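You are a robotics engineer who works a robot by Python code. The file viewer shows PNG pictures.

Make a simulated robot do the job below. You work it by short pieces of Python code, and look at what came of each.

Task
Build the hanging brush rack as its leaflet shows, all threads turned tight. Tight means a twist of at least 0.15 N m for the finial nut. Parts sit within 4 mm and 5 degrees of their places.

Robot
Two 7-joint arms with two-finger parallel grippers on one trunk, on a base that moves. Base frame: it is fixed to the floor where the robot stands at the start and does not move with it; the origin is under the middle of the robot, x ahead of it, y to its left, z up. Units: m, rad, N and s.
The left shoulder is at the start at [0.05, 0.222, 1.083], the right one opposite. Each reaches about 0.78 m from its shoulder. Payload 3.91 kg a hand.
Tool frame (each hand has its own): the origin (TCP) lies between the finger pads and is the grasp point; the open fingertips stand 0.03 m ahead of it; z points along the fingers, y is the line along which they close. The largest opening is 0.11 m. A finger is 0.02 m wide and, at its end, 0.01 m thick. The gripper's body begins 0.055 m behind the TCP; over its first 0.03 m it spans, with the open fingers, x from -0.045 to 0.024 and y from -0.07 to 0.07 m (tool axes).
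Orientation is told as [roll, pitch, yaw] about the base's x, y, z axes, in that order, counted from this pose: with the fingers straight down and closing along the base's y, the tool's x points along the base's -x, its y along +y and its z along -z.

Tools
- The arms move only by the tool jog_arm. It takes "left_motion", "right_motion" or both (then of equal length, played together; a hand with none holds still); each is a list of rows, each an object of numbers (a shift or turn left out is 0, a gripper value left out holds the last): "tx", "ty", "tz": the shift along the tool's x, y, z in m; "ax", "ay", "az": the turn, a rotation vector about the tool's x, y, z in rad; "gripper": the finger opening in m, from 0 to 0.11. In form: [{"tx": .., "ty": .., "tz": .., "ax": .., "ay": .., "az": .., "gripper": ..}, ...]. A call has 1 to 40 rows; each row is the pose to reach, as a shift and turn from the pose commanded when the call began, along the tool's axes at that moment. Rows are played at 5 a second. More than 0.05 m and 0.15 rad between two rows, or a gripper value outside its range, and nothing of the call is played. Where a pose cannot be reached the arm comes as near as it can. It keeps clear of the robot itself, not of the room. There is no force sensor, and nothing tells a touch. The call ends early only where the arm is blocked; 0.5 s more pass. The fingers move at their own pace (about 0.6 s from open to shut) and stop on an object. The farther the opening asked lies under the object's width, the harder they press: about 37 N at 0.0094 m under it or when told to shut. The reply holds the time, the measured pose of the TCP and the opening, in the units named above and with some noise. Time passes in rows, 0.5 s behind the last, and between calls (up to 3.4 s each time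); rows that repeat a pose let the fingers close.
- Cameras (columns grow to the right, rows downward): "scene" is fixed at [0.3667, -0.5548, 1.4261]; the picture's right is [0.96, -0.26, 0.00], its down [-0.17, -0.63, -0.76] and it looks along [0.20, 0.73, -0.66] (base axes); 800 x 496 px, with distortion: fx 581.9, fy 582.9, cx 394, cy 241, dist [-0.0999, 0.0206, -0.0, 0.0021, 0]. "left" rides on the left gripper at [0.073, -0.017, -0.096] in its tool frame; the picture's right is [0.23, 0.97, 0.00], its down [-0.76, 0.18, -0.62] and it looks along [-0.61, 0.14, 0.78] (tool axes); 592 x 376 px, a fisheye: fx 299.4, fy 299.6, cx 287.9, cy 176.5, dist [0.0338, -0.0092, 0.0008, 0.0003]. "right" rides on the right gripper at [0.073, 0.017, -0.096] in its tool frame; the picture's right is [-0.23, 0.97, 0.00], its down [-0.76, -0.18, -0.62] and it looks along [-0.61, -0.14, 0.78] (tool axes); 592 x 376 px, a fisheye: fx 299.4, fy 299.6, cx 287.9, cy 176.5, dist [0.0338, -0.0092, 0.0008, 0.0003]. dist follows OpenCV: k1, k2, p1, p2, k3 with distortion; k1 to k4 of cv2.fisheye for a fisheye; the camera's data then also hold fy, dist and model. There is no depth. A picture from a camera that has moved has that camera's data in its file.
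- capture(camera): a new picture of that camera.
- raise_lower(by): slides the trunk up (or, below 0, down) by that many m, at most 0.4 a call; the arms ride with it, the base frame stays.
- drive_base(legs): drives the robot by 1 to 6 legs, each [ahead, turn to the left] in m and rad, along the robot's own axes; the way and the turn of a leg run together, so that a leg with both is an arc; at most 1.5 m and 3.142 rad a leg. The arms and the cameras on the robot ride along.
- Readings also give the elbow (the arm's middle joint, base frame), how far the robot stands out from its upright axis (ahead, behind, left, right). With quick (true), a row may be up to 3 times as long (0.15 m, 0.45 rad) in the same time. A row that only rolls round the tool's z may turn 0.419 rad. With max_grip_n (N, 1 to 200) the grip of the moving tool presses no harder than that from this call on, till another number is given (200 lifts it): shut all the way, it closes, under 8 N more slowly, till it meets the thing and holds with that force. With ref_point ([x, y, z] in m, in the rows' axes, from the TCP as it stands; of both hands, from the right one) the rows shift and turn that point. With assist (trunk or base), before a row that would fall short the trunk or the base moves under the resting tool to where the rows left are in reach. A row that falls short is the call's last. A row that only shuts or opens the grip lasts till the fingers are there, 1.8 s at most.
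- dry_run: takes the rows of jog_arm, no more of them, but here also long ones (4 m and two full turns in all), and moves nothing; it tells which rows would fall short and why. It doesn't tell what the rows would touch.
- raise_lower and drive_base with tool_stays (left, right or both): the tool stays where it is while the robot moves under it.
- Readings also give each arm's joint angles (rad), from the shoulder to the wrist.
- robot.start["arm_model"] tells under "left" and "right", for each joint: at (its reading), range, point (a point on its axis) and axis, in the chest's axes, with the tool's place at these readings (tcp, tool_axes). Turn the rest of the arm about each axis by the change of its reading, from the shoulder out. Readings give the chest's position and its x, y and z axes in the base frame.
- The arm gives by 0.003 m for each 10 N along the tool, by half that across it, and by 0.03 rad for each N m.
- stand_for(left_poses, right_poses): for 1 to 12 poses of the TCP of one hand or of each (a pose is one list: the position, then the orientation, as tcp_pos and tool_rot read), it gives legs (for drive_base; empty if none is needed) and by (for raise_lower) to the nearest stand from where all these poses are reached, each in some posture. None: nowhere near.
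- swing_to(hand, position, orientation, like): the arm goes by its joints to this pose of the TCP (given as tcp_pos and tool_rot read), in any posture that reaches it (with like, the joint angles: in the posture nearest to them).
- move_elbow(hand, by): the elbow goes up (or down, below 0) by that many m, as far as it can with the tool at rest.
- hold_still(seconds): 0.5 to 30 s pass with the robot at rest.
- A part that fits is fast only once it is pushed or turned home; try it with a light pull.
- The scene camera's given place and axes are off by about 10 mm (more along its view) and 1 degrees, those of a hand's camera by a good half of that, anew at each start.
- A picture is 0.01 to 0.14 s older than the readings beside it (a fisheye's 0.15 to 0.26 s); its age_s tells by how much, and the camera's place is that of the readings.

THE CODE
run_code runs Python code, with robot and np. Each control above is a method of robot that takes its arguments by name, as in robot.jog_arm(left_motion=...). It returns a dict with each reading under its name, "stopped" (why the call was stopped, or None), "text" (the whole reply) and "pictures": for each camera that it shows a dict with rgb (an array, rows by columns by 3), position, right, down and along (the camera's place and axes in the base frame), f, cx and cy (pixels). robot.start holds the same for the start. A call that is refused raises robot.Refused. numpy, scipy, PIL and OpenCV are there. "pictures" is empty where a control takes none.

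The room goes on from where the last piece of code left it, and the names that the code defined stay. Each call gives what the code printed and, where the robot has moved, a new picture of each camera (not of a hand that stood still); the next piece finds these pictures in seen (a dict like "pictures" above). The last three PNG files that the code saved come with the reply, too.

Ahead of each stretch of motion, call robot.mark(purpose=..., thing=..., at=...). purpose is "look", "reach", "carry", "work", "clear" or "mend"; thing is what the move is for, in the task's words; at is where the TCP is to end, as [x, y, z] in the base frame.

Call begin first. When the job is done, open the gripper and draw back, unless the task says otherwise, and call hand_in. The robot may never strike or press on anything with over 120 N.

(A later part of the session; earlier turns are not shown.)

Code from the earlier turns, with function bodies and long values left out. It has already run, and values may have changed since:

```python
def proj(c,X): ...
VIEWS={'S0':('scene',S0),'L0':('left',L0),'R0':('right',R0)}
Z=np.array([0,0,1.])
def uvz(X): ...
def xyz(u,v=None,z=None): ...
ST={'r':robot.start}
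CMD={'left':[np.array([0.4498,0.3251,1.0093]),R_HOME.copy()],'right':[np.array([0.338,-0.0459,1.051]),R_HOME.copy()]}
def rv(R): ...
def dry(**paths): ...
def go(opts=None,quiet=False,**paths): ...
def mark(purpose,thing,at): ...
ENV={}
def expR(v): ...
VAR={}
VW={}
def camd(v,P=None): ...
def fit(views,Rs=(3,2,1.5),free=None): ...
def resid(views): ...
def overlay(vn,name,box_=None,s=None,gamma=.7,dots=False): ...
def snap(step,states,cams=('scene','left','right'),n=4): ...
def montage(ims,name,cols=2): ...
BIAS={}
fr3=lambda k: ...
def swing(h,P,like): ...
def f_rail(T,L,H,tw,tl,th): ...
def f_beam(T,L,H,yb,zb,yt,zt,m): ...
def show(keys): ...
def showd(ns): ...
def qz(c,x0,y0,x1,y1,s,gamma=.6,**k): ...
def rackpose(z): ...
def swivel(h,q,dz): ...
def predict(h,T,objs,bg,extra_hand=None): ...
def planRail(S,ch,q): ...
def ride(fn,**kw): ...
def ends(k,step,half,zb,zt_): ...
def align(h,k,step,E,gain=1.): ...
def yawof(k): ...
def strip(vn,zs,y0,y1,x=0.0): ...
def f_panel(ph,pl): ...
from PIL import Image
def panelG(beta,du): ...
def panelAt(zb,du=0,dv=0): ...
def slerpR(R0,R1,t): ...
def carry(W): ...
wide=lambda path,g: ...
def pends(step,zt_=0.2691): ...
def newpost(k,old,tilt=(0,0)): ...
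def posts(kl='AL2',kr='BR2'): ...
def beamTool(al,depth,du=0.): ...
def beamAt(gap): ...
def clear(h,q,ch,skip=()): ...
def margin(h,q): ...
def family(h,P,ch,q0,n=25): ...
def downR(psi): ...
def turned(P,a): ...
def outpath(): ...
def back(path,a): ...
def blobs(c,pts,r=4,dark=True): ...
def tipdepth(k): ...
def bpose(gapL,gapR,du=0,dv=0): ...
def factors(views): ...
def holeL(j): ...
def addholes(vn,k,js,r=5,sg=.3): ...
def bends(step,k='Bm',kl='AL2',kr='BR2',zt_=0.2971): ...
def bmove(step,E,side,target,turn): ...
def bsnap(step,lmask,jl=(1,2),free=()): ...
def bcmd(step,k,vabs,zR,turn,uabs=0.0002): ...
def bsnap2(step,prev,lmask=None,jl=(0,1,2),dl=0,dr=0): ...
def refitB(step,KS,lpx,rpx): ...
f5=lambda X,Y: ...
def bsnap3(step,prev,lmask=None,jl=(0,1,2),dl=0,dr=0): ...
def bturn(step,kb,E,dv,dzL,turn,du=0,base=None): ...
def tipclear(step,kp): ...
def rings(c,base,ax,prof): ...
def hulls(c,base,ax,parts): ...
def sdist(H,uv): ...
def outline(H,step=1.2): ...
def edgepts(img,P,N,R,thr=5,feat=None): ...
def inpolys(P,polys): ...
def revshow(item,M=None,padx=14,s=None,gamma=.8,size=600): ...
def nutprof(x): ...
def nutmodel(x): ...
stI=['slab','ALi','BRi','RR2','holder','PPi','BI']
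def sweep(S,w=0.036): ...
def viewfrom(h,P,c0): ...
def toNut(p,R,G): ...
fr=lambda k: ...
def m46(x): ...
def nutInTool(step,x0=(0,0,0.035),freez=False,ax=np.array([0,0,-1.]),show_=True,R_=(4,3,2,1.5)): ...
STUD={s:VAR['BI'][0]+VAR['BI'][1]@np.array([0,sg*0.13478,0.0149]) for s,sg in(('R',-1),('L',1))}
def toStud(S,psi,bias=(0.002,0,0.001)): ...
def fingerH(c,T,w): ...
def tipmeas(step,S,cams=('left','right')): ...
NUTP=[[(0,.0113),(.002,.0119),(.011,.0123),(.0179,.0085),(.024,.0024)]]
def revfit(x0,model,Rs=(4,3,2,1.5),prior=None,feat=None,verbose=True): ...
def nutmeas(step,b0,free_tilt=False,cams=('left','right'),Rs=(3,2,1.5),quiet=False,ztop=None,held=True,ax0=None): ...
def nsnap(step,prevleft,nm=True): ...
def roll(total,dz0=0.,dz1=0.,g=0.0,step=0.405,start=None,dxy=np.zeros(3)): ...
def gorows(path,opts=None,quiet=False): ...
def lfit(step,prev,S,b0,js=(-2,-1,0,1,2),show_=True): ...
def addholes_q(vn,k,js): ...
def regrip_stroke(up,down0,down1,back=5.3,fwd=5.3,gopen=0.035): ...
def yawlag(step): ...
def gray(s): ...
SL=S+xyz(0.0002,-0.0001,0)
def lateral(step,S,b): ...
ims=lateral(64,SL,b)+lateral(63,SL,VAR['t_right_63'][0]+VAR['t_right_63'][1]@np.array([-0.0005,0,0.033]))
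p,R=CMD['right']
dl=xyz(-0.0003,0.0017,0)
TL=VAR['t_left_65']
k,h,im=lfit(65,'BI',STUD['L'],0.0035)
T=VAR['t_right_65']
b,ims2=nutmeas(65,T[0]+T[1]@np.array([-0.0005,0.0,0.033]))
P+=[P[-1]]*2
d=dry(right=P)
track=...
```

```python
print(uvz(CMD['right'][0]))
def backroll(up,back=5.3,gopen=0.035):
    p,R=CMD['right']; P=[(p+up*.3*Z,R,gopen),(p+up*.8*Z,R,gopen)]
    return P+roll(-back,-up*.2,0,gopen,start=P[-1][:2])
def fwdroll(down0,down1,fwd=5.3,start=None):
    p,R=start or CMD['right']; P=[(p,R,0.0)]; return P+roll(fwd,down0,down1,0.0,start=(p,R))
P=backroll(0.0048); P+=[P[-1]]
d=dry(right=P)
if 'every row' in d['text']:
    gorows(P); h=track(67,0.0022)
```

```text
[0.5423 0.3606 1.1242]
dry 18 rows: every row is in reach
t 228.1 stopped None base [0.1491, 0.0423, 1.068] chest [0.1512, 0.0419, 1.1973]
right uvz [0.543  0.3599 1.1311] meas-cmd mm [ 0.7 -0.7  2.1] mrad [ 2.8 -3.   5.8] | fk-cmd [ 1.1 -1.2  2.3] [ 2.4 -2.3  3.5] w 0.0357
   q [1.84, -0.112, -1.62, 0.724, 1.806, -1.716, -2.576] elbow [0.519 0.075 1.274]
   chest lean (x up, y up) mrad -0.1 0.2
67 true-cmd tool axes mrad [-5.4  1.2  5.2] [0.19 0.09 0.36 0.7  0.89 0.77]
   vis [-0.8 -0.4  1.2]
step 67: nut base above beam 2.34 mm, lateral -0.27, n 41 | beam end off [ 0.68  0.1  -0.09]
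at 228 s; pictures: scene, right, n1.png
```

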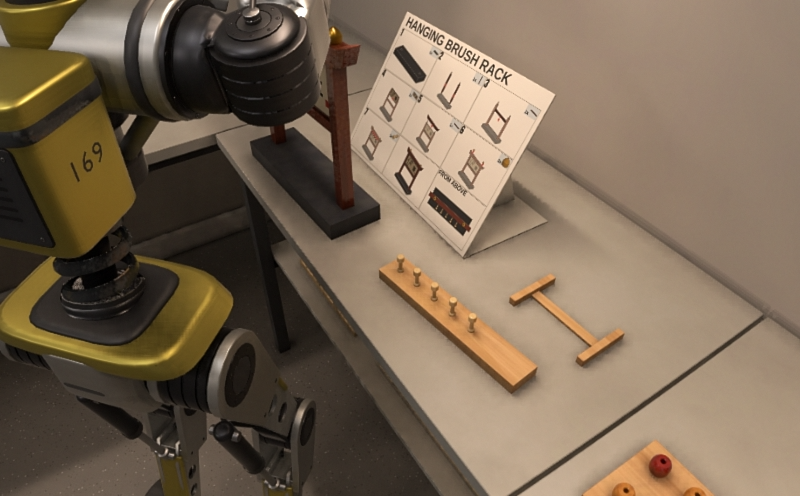

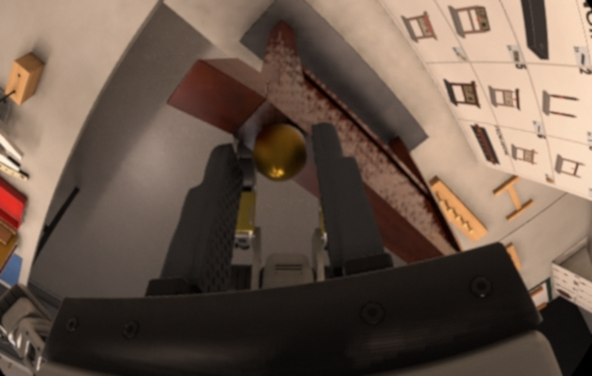

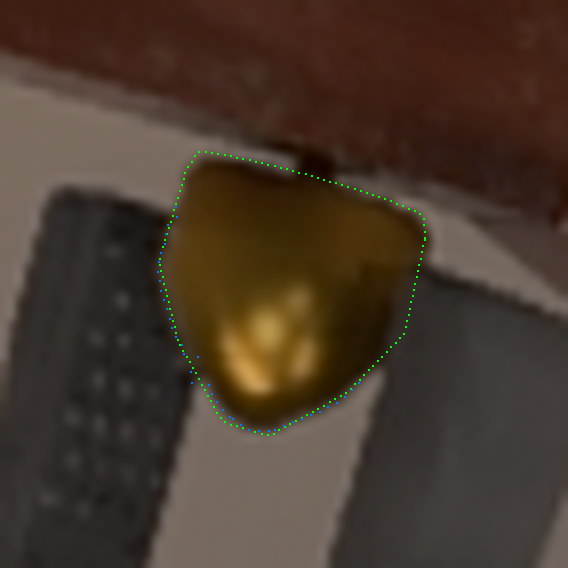

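```python
print(nutInTool(67,(0,0,0.036),show_=False))
def cycle(down0,down1,up,dxy=np.zeros(3),fwd=5.3,back=5.3,gopen=0.035):
    p,R=CMD['right']; P=[(p+dxy,R,gopen)] if np.any(dxy) else []
    P+=fwdroll(down0,down1,fwd,start=(p+dxy,R)); p,R=P[-1][:2]; P+=[P[-1]]
    P+=[(p+up*.3*Z,R,gopen),(p+up*.8*Z,R,gopen)]; P+=roll(-back,-up*.2,0,gopen,start=P[-1][:2]); return P+[P[-1]]
P=cycle(0.001,0.0007,0.0015,dxy=xyz(0.001,-0.0008,0)); d=dry(right=P)
if 'every row' in d['text']:
    r=gorows(P); h=track(68,0.0016)
    if not r['stopped'] and 1.3e-3<h<2.0e-3:
        r=gorows(cycle(0.0008,0.0007,0.0015)); h=track(69,0.001)
```

```text
n [97] med 0.20
nut base in tool [-0.26  1.73 36.  ]
[-0.0003  0.0017  0.036 ]
dry 36 rows: every row is in reach
t 236.2 stopped None base [0.1491, 0.0423, 1.068] chest [0.1515, 0.0425, 1.1999]
right uvz [0.5438 0.3583 1.1308] meas-cmd mm [ 0.5 -1.5  2. ] mrad [ 4.5 -4.1  5.8] | fk-cmd [ 1.2 -0.5  3.6] [ 6.3 -4.3  3.3] w 0.0354
   q [1.836, -0.103, -1.616, 0.74, 1.799, -1.71, -2.569] elbow [0.522 0.075 1.277]
   chest lean (x up, y up) mrad 0.0 0.0
68 true-cmd tool axes mrad [-2.2  5.8 -3.5] [0.2  0.17 0.38 0.68 0.9  0.82]
   vis [-0.6 -1.5  1.4]
step 68: nut base above beam 1.57 mm, lateral -0.55, n 37 | beam end off [ 0.91 -0.08  0.11]
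t 244.5 stopped None base [0.1491, 0.0423, 1.068] chest [0.151, 0.0411, 1.1965]
right uvz [0.5442 0.3597 1.1319] meas-cmd mm [ 0.9 -0.   3.1] mrad [ 5.6 -2.5  3.9] | fk-cmd [ 0.2 -1.7  3.5] [ 4.8 -1.4  6. ] w 0.0355
   q [1.85, -0.108, -1.637, 0.728, 1.827, -1.709, -2.58] elbow [0.519 0.075 1.276]
   chest lean (x up, y up) mrad 0.0 -0.1
69 true-cmd tool axes mrad [-2.1  3.9  0.1] [0.2  0.1  0.35 0.67 0.88 0.78]
   vis [ 0.3 -0.7  1.5]
step 69: nut base above beam 0.86 mm, lateral -0.42, n 38 | beam end off [ 0.66 -0.13 -0.1 ]
at 244 s; pictures: scene, n1.png
```

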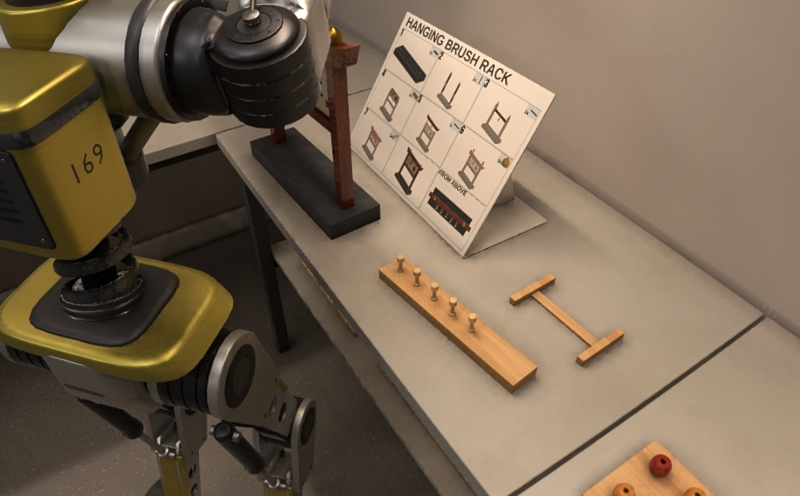

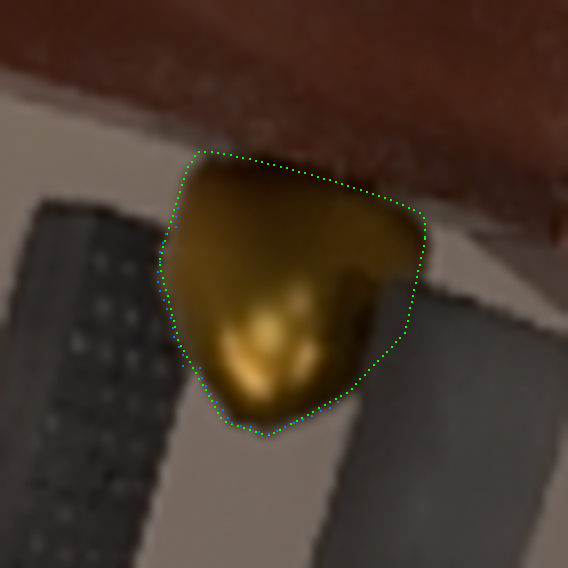

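```python
P=fwdroll(0.0008,0.0007); P+=[P[-1]]*2; r=gorows(P)
def lagsnap(step):
    snap(step,stI); c=VIEWS[f'R{step}'][1]['cmd']['right']; VAR[f't_right_{step}']=(c[0]+BIAS['right'][0],c[1]@BIAS['right'][1]); yawlag(step)
lagsnap(70)
if not r['stopped']:
    P=regrip_stroke(0.0015,0.0007,0.0005); r=gorows(P,dict(max_grip_n=32)); lagsnap(71)
    montage([Image.fromarray(np.asarray(VW[f'left{s}']['img']).astype(np.uint8)).crop((390,70,490,160)).resize((800,720),Image.BICUBIC) for s in (66,70,71)],'n1.png')
```

```text
t 248.6 stopped None base [0.1491, 0.0423, 1.068] chest [0.1518, 0.0407, 1.1983]
right uvz [0.5434 0.3578 1.1308] meas-cmd mm [ 0.1 -2.   3.5] mrad [ 6.  -4.  -1.3] | fk-cmd [-0.1 -2.6  2.8] [ 3.3 -5.1 -0.1] w 0.0242
   q [1.986, -0.14, -2.005, 0.744, 2.199, -1.566, 2.672] elbow [0.505 0.07  1.308]
   chest lean (x up, y up) mrad 0.4 0.0
70 true-cmd tool axes mrad [ -6.8   1.3 -13.2] [0.12 0.1  0.44 1.58 0.89 0.92]
t 256.9 stopped None base [0.1491, 0.0423, 1.068] chest [0.1513, 0.0415, 1.1995]
right uvz [0.5439 0.3578 1.1311] meas-cmd mm [ 0.6 -2.   3.5] mrad [ 3.3 -5.1  5.7] | fk-cmd [ 0.4 -1.9  3. ] [ 2.2 -3.6  6.5] w 0.0233
   q [1.97, -0.133, -1.967, 0.742, 2.159, -1.58, 2.672] elbow [0.506 0.072 1.305]
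   chest lean (x up, y up) mrad 0.1 -0.1
71 true-cmd tool axes mrad [ -4.9  -0.6 -15.7] [0.12 0.1  0.43 1.5  0.87 0.88]
at 257 s; pictures: scene, right, n1.png
```

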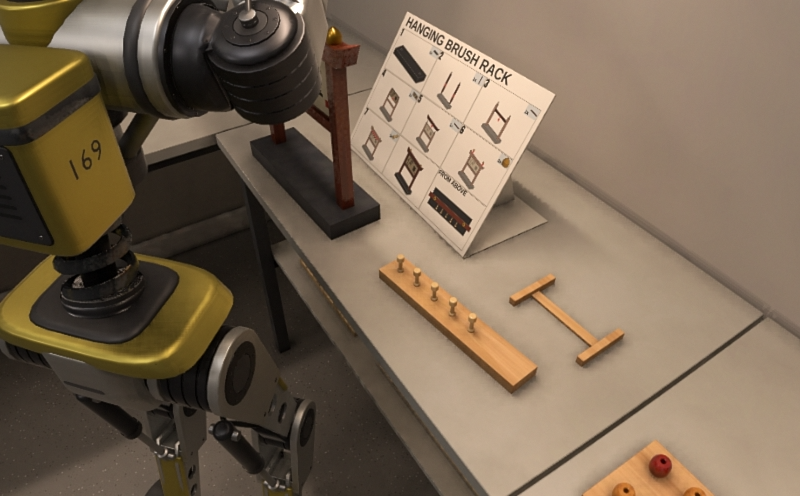

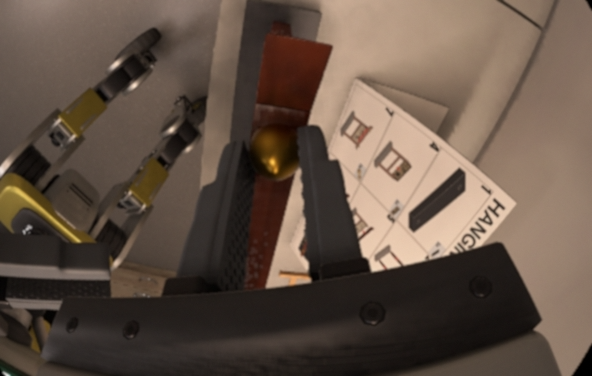

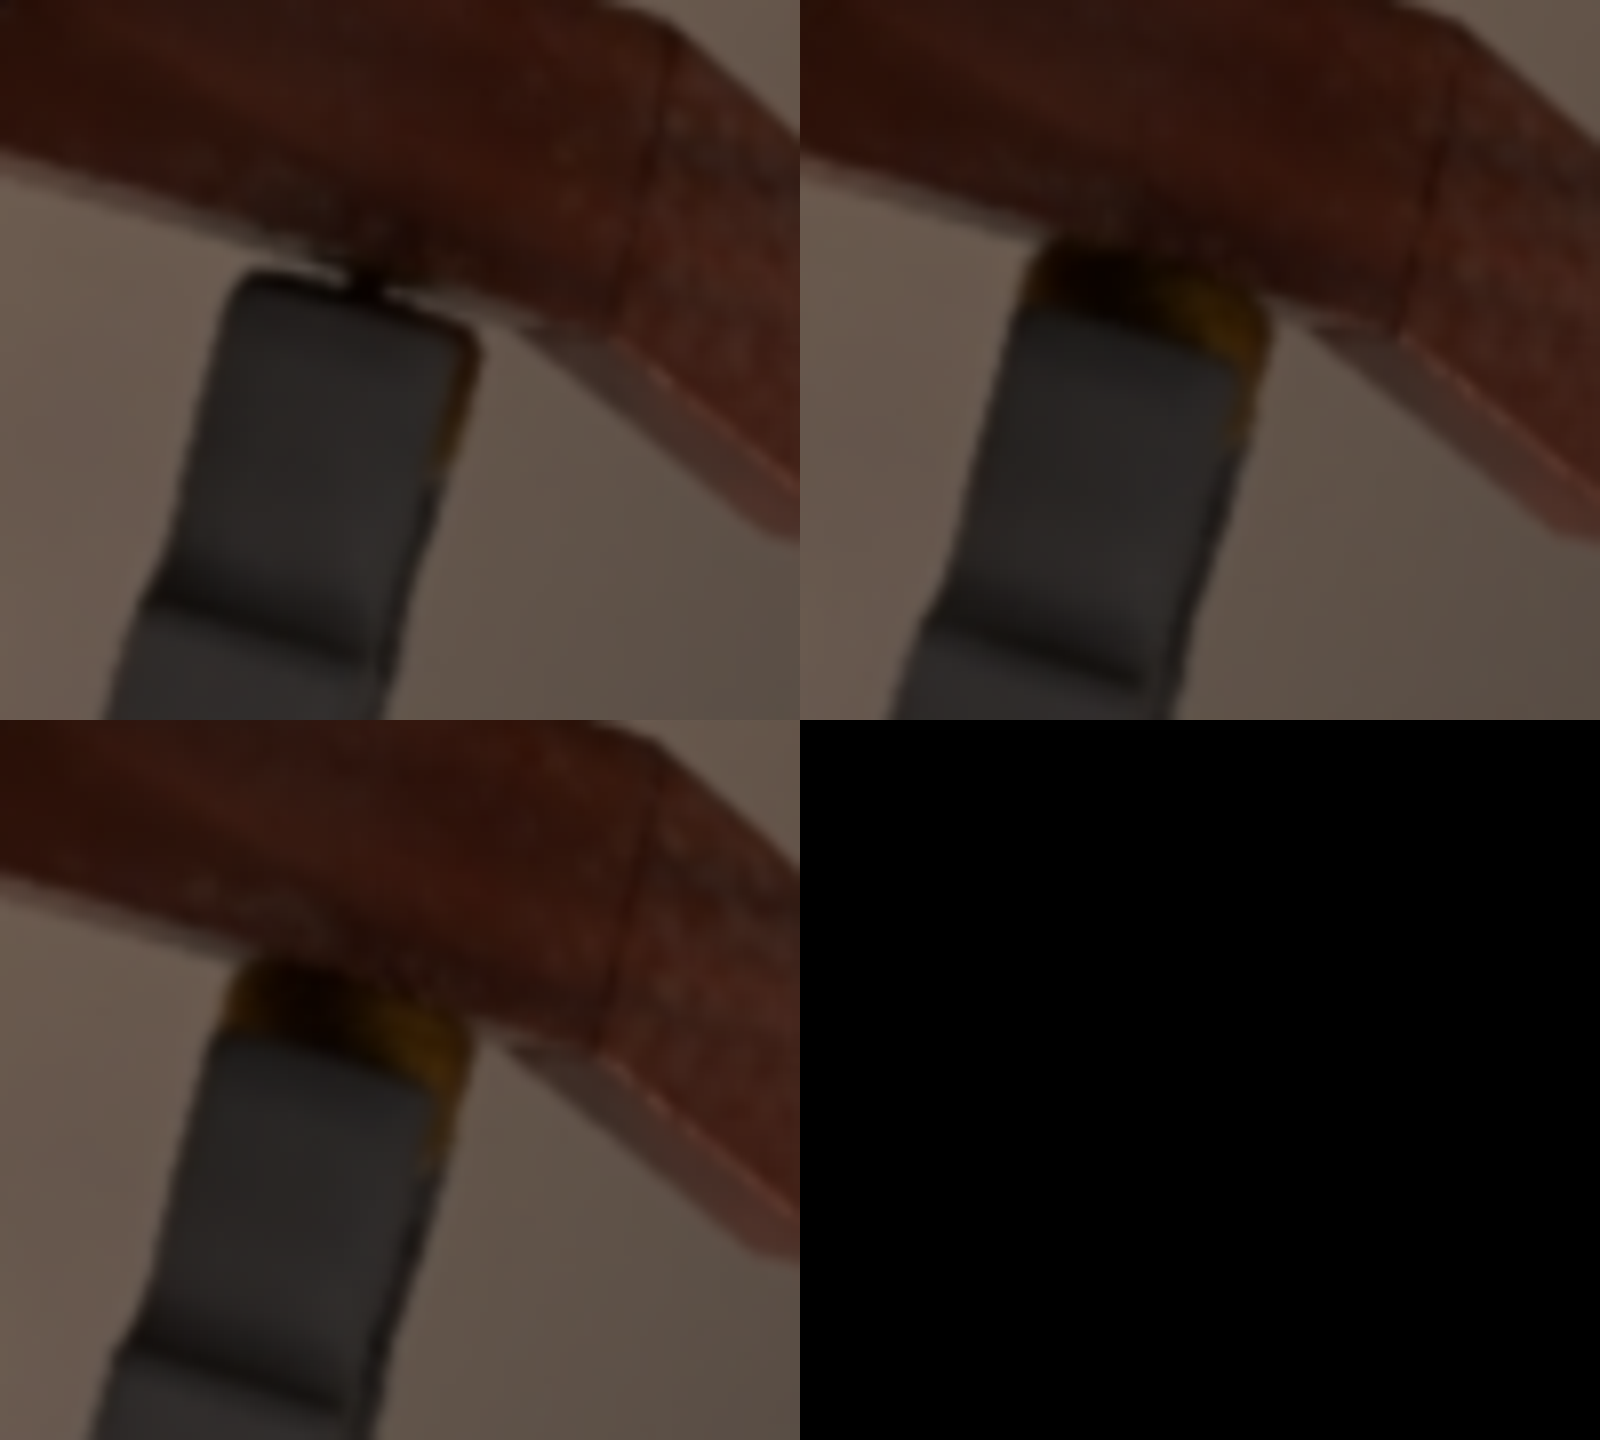

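```python
print(ST['r']["right joints allow a turn about the tool's z of"])
p,R=CMD['right']; P=[(p,R@expR(np.array([0,0,a])),0.0) for a in (0.0,0.06,0.13,0.13,0.13)]
d=dry(right=P)
if 'every row' in d['text']:
    gorows(P,dict(max_grip_n=35)); lagsnap(72)
    # yaw of the right camera against the whole far background, between steps, as an independent measure
    def relrot(a,b):
        A=np.asarray(VW[f'right{a}']['img']).astype(np.uint8); B=np.asarray(VW[f'right{b}']['img']).astype(np.uint8)
        return A,B
    overlay('right72','n1.png',(0,0,592,376),3)
```

```text
[0.349, -5.76]
dry 5 rows: every row is in reach
t 257.9 stopped None base [0.1491, 0.0423, 1.068] chest [0.1516, 0.0416, 1.1984]
right uvz [0.5441 0.3585 1.1318] meas-cmd mm [ 0.9 -1.3  4.2] mrad [ 7.4 -4.1 10.6] | fk-cmd [ 0.6 -1.7  2.5] [ 5.7 -3.  11. ] w 0.0235
   q [1.991, -0.14, -2.019, 0.745, 2.215, -1.559, 2.786] elbow [0.503 0.072 1.31 ]
   chest lean (x up, y up) mrad 0.2 0.0
72 true-cmd tool axes mrad [ -5.1   1.5 -16.2] [0.07 0.12 0.36 0.72 0.56 0.76]
at 258 s; pictures: scene, right, n1.png
```

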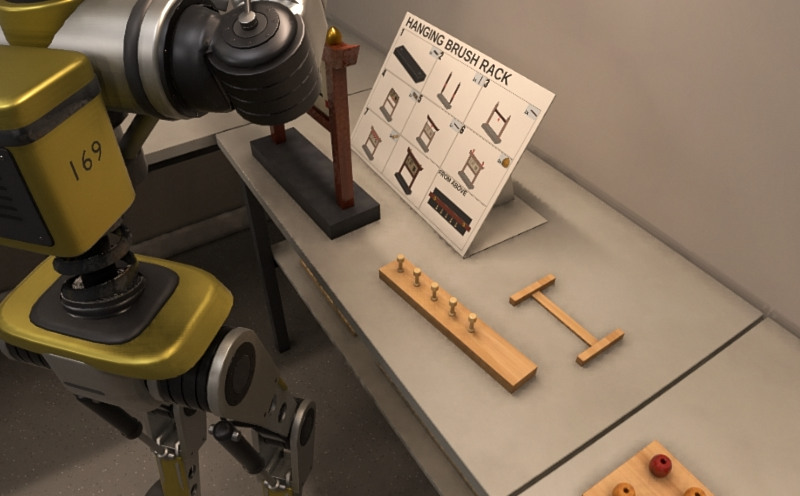

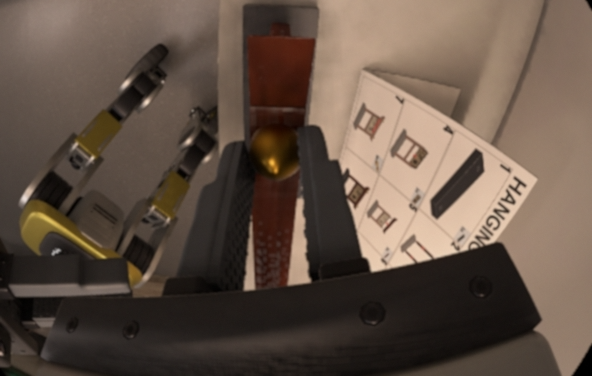

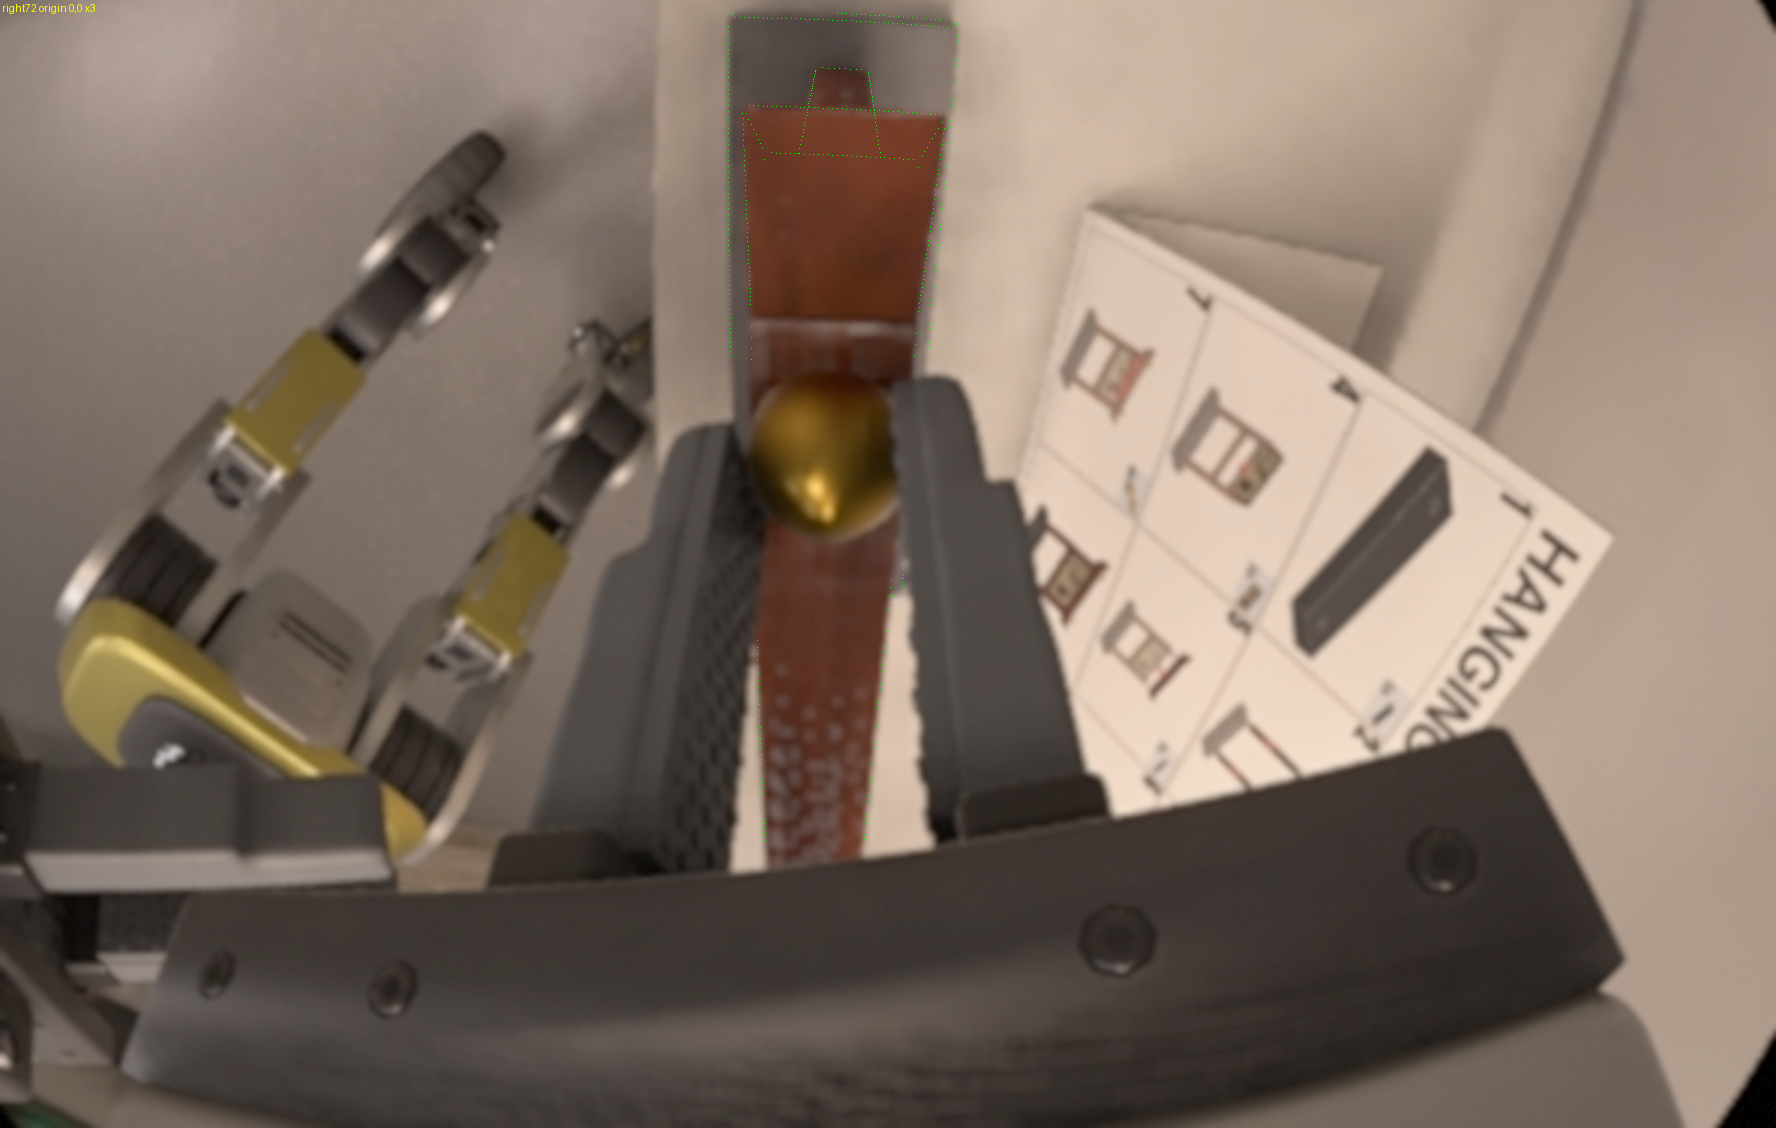

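```python
print(NUTP)
# which views show pegs largest?
out=[]
for vn,v in VW.items():
    try:
        c=camd(vn)
    except Exception as e: continue
    for k in ('p1','p3','p5'):
        X=np.array(VAR[k] if np.ndim(VAR[k])==1 else VAR[k][0]); d=X-np.array(c['position'])
        if d@np.array(c['along'])>0.3*np.linalg.norm(d):
            u=proj(c,np.array([X,X-0.03*Z]))
            H,W=np.asarray(v['img']).shape[:2]
            if (u>5).all() and (u[:,0]<W-5).all() and (u[:,1]<H-5).all(): out.append((round(float(np.linalg.norm(u[0]-u[1])),1),round(float(np.linalg.norm(d)),3),vn,k,u[0].round(0)))
out=[o for o in out if not o[2].startswith('scene')]
out.sort(key=lambda o:-o[0]); [print(o) for o in out[:25]];
```

```text
[[(0, 0.0113), (0.002, 0.0119), (0.011, 0.0123), (0.0179, 0.0085), (0.024, 0.0024)]]
(47.2, 0.205, 'right22', 'p5', array([508., 220.]))
(46.1, 0.212, 'right23', 'p5', array([519., 193.]))
(46.1, 0.212, 'right24', 'p5', array([518., 193.]))
(42.4, 0.151, 'right47', 'p5', array([300., 253.]))
(42.4, 0.149, 'right48', 'p5', array([294., 251.]))
(40.7, 0.226, 'right10', 'p5', array([187., 248.]))
(40.2, 0.182, 'right62', 'p5', array([311., 293.]))
(39.4, 0.182, 'right61', 'p5', array([312., 286.]))
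(36.6, 0.249, 'right21', 'p5', array([475., 150.]))
(36.0, 0.217, 'right48', 'p3', array([319., 317.]))
(36.0, 0.161, 'right49', 'p5', array([296., 221.]))
(35.9, 0.219, 'right47', 'p3', array([323., 318.]))
(34.1, 0.279, 'right22', 'p3', array([470., 232.]))
(33.6, 0.284, 'right23', 'p3', array([479., 212.]))
(33.6, 0.284, 'right24', 'p3', array([479., 212.]))
(33.0, 0.225, 'right49', 'p3', array([318., 293.]))
(32.7, 0.169, 'right46', 'p5', array([299., 206.]))
(32.6, 0.242, 'right15', 'p5', array([437.,  69.]))
(32.5, 0.201, 'right60', 'p5', array([308., 248.]))
(32.5, 0.254, 'right62', 'p3', array([328., 338.]))
(32.3, 0.268, 'right2', 'p5', array([199., 175.]))
(32.3, 0.268, 'right6', 'p5', array([201., 177.]))
(32.3, 0.269, 'right7', 'p5', array([200., 176.]))
(32.3, 0.269, 'right8', 'p5', array([200., 177.]))
(32.3, 0.269, 'right9', 'p5', array([201., 177.]))
at 258 s; pictures: none, as the robot has not moved
```

```python
ims=[]
for vn in ('right22','right23','right10','right46','right49','right60'):
    c=camd(vn); X=np.array(VAR['p5']); u=proj(c,X-0.015*Z)[0]
    ims.append(qz(c,u[0]-40,u[1]-40,u[0]+40,u[1]+40,7,gamma=.9))
montage(ims,'n1.png',cols=3)
c=camd('scene72'); qz(c,380,240,500,345,12,gamma=.9).save('n2.png')
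print([ (k,VIEWS[k][0] if not isinstance(VIEWS[k][0],np.ndarray) else None) for k in list(VIEWS)[:0]])
c=camd('right58'); qz(c,300,0,592,260,5,gamma=1.2).save('n3.png')
```

```text
[]
at 258 s; pictures: n1.png, n2.png, n3.png
```

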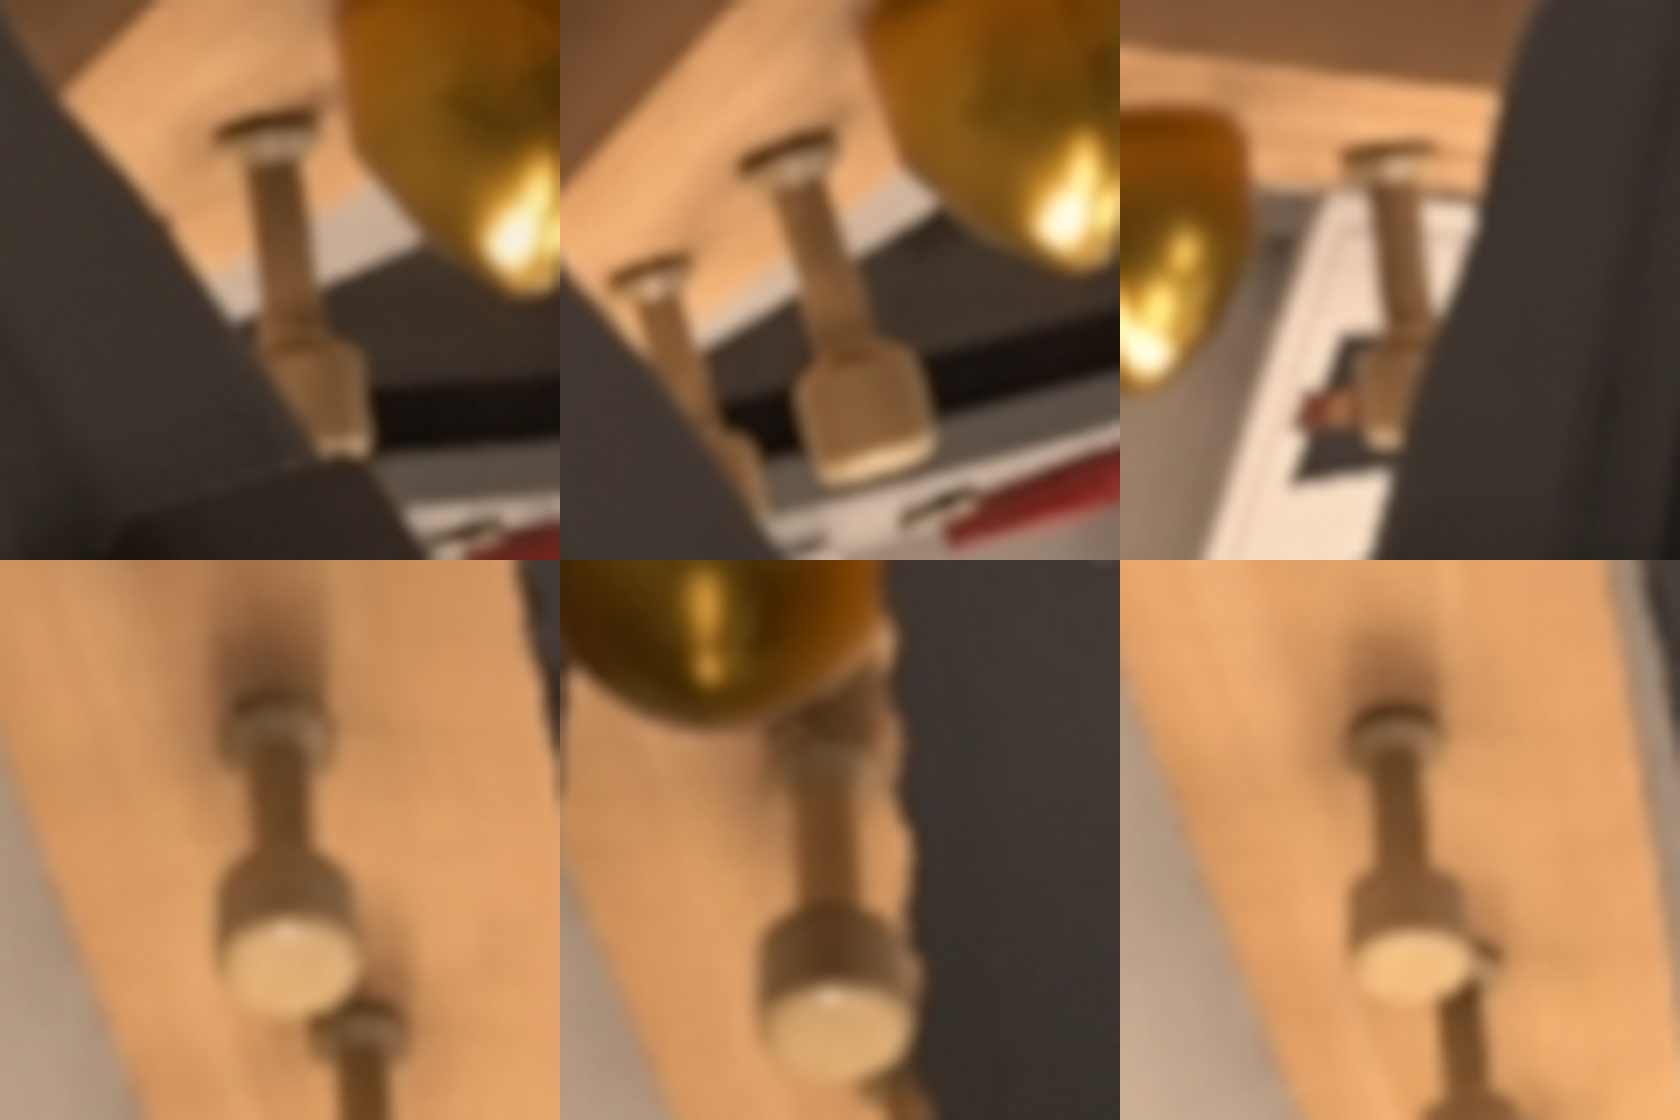

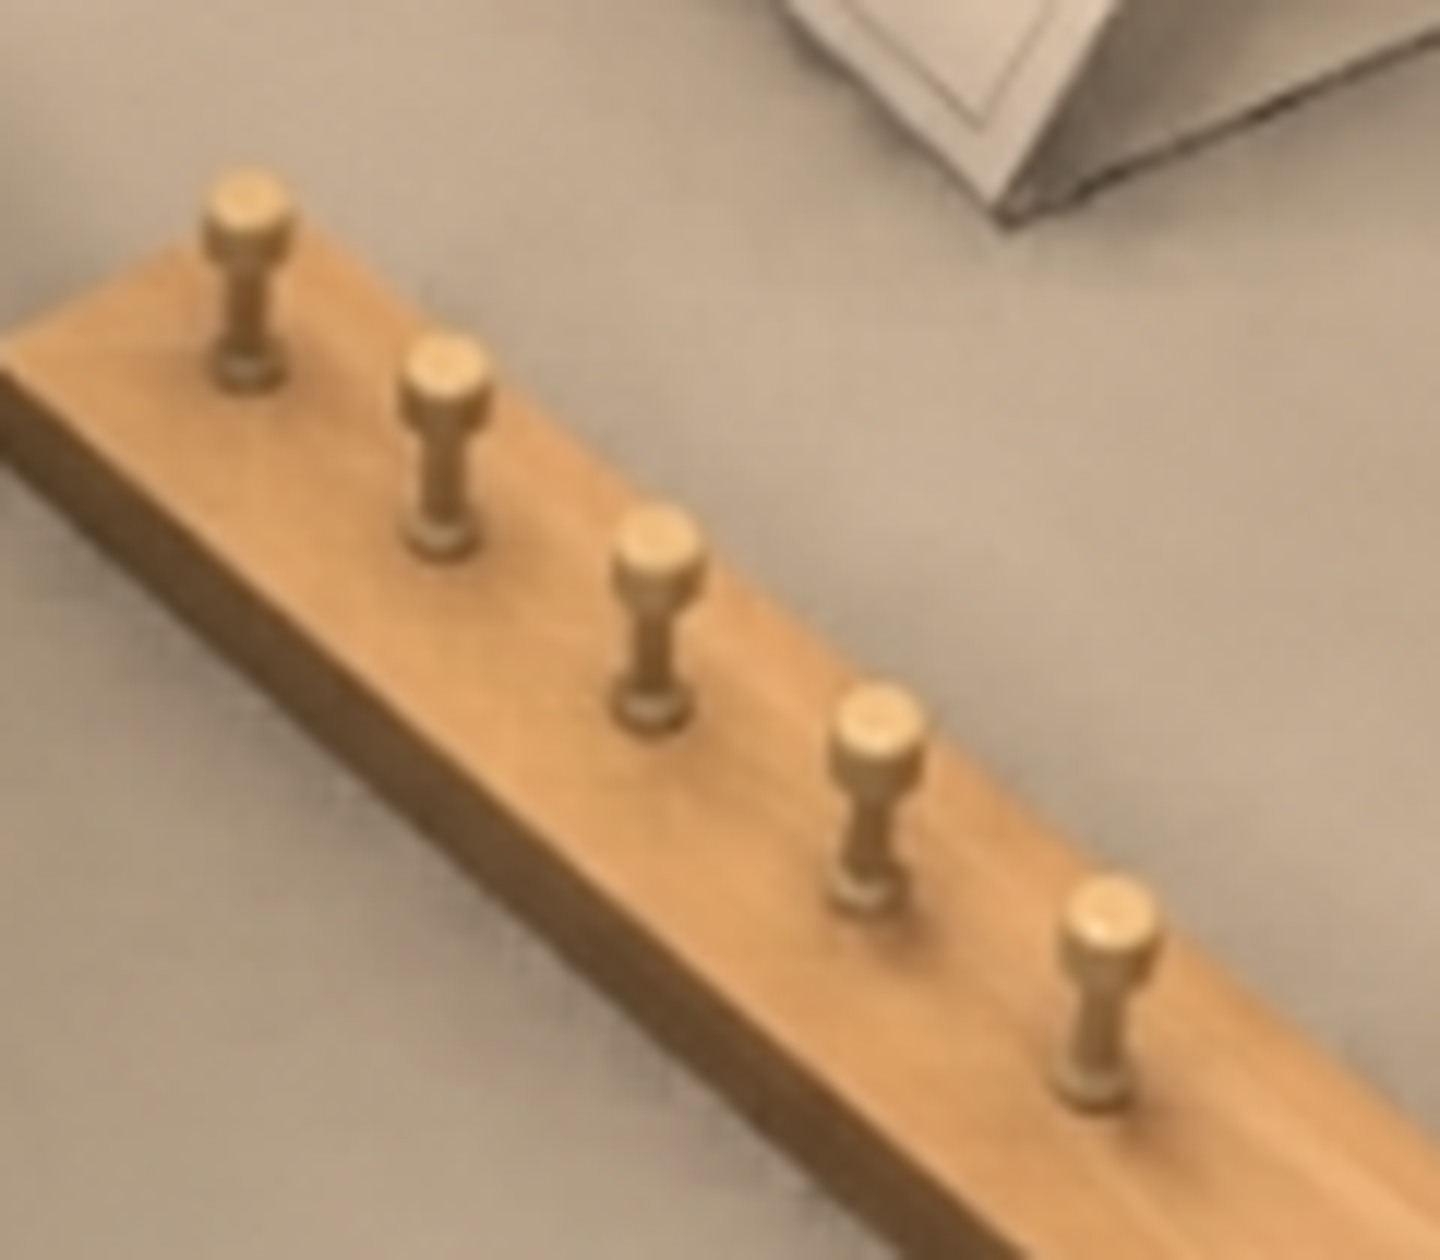

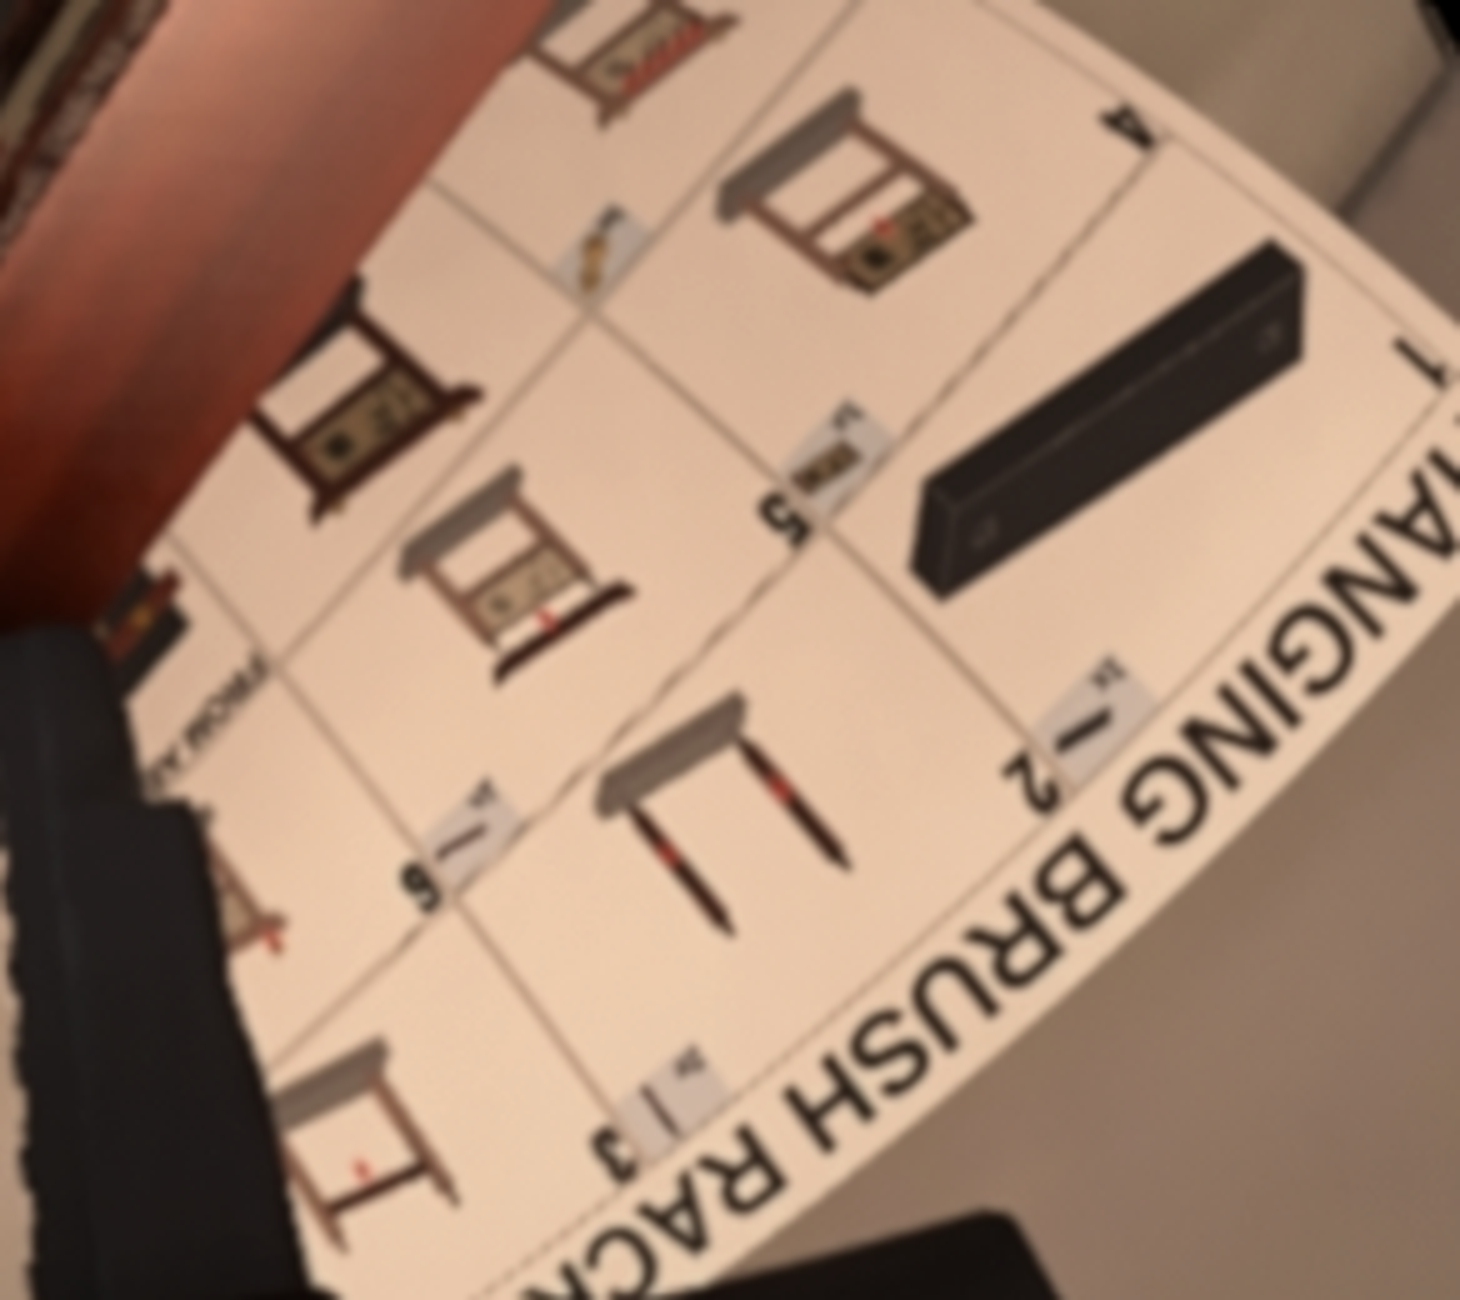

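```python
ZH=0.7794
def pegparts(rc=.0047,tc=.002,rs=.0027,h1=.0205,h2=.0304,rh=.0055,sp=0.0,rsp=.0024):
    P=[[(0,rc),(tc,rc)],[(tc,rs),(h1,rs)],[(h1,rh-.0012),(h1+.0012,rh),(h2-.0008,rh),(h2,rh-.0008)]]
    if sp: P.append([(-sp,rsp-.0005),(-sp+.0006,rsp),(0,rsp)])
    return P
vns=['right23','right46','right60','right49','right47']
cs=[(camd(vn),VW[vn]['img']) for vn in vns]
b5=np.r_[np.array(VAR['p5'])[:2],ZH]
def mod(x):
    out=[]
    for i,(c,img) in enumerate(cs):
        off=np.array(c['right'])*x[6+2*i]+np.array(c['down'])*x[7+2*i]
        out.append((c,img,b5+off,Z,pegparts(*x[:6]),None))
    return out
x0=np.r_[.0047,.002,.0027,.0205,.0304,.0055,np.zeros(2*len(cs))]
sg=np.r_[.001,.0005,.001,.003,.003,.001,np.ones(2*len(cs))*.001]
x,M,s=revfit(x0,mod,(3,2,1.5),prior=lambda x:(x-x0)/sg); print((x*1e3).round(2))
montage([revshow(a,m,padx=10,size=560) for a,m in zip(mod(x),M)],'n1.png',cols=3)
```

```text
n [94, 109, 97, 83, 120] med 0.19
[ 5.59  0.65  2.69 21.12 31.16  5.82 -2.36 -0.42 -0.57 -0.14 -0.68 -0.19 -1.51  2.07 -0.88 -1.3 ]
at 258 s; pictures: n1.png
```

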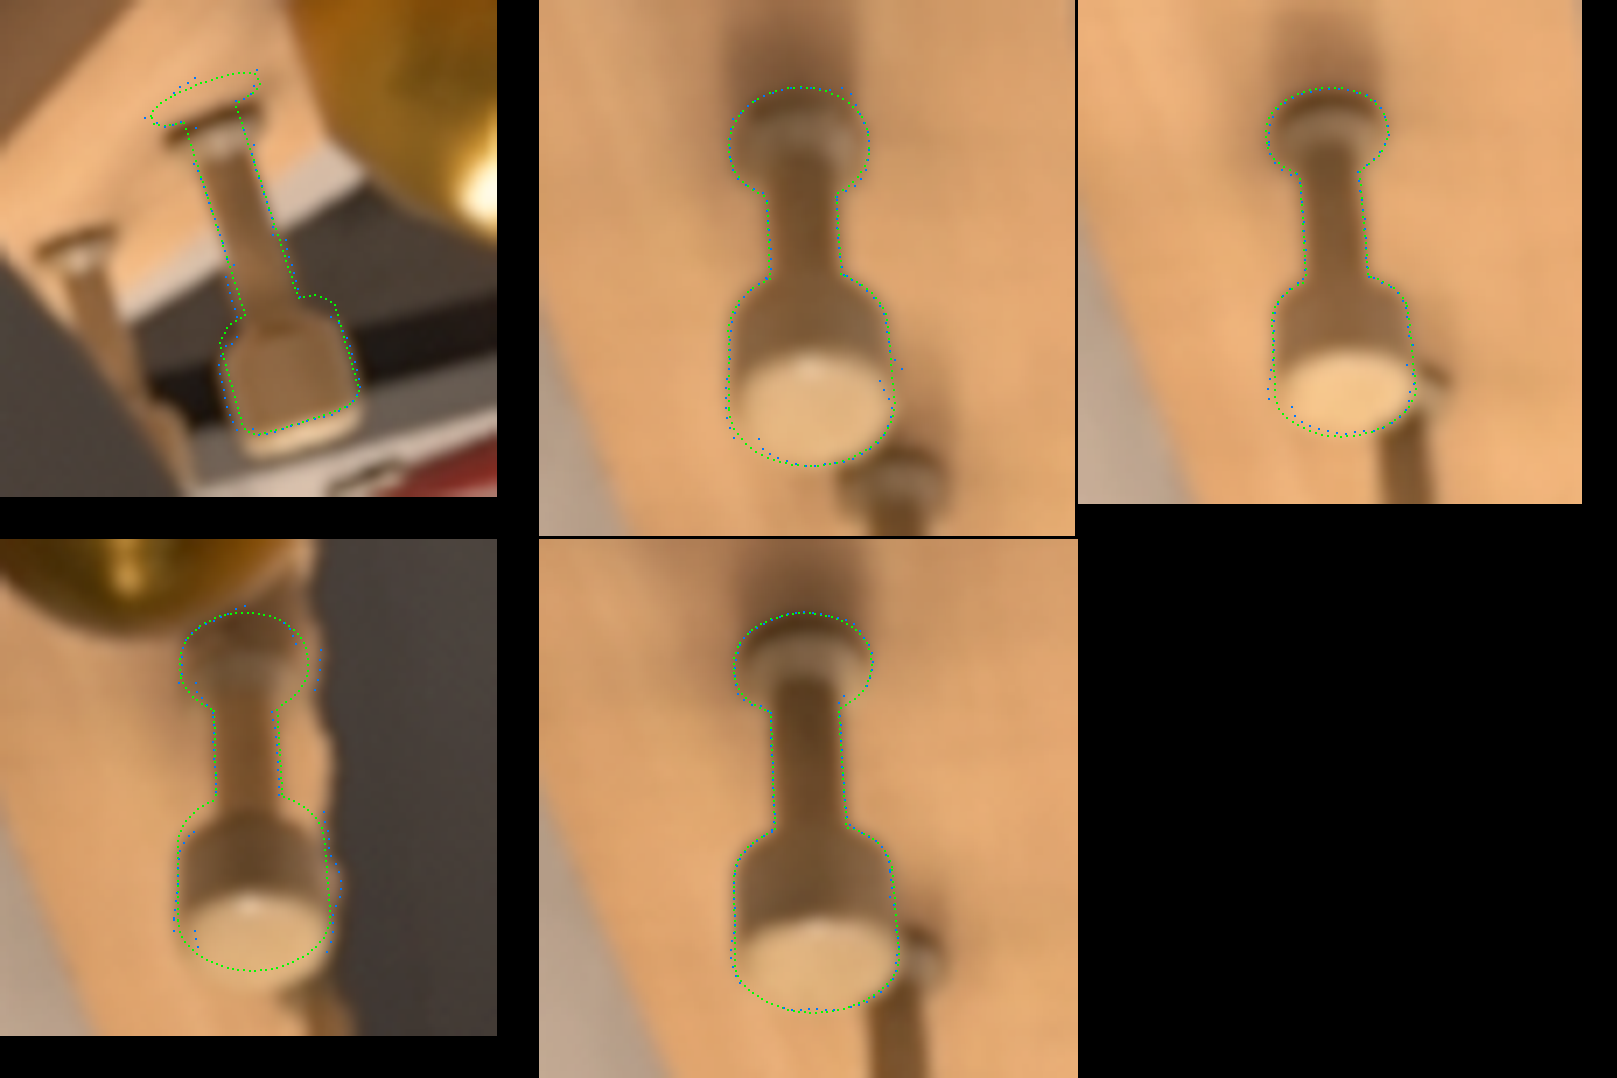

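```python
print({k:(uvz(b['c']).round(3),b['h'].round(3)) for k,b in ENV.items()})
print(ST['r']['text'][-1500:])
```

```text
{'table': (array([ 0.7 , -0.  ,  0.74]), array([0.27, 1.2 , 0.02])), 'wall': (array([1.073, 0.   , 1.2  ]), array([0.1, 1.5, 1.2])), 'slab': (array([0.544, 0.223, 0.777]), array([0.052, 0.17 , 0.017])), 'leaflet': (array([0.734, 0.081, 0.899]), array([0.002, 0.213, 0.153])), 'holder': (array([ 0.543, -0.216,  0.769]), array([0.022, 0.146, 0.009])), 'pegs': (array([ 0.543, -0.218,  0.79 ]), array([0.012, 0.13 , 0.02 ])), 'postR': (array([0.544, 0.088, 0.928]), array([0.012, 0.012, 0.134])), 'postRtop': (array([0.544, 0.087, 1.082]), array([0.005, 0.005, 0.019])), 'postL': (array([0.544, 0.358, 0.928]), array([0.012, 0.012, 0.134])), 'postLtop': (array([0.544, 0.358, 1.081]), array([0.005, 0.005, 0.019])), 'rail': (array([0.544, 0.223, 0.944]), array([0.008, 0.122, 0.009])), 'panelI': (array([0.544, 0.222, 1.009]), array([0.003, 0.13 , 0.054])), 'beamI': (array([0.543, 0.224, 1.078]), array([0.012, 0.156, 0.015])), 'tip1': (array([0.543, 0.397, 1.088]), array([0.012, 0.017, 0.016])), 'tip-1': (array([0.543, 0.051, 1.088]), array([0.012, 0.017, 0.016]))}
clock: 257.9
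left_tcp_pos: [0.3024, 0.4044, 1.1391]
left_tool_rot: [0.005, -1.185, 0.087]
left_width: 0.0303
left_joint angles: [0.955, 0.887, -0.848, 2.419, 0.995, -0.895, 0.469]
left_elbow: [-0.1284, 0.4487, 1.0939]
right_tcp_pos: [0.3846, 0.526, 1.1318]
right_tool_rot: [0.006, 0.006, -0.934]
right_width: 0.0235
right_joint angles: [1.991, -0.14, -2.019, 0.745, 2.215, -1.559, 2.786]
right_elbow: [0.4464, 0.2435, 1.3095]
right joints allow a turn about the tool's z of: [0.175, -5.76]
trunk travel left (down, up): [-0.441, 0.042]
robot x, y, heading: [0.1491, 0.0423, 1.068]
stands out: [0.606, 0.293, 0.513, 0.293]
chest position: [0.1516, 0.0416, 1.1984]
chest axes: [[0.4836, 0.8753, 0.0002], [-0.8753, 0.4836, 0.0], [-0.0001, -0.0002, 1.0]]
at 258 s; pictures: none, as the robot has not moved
```

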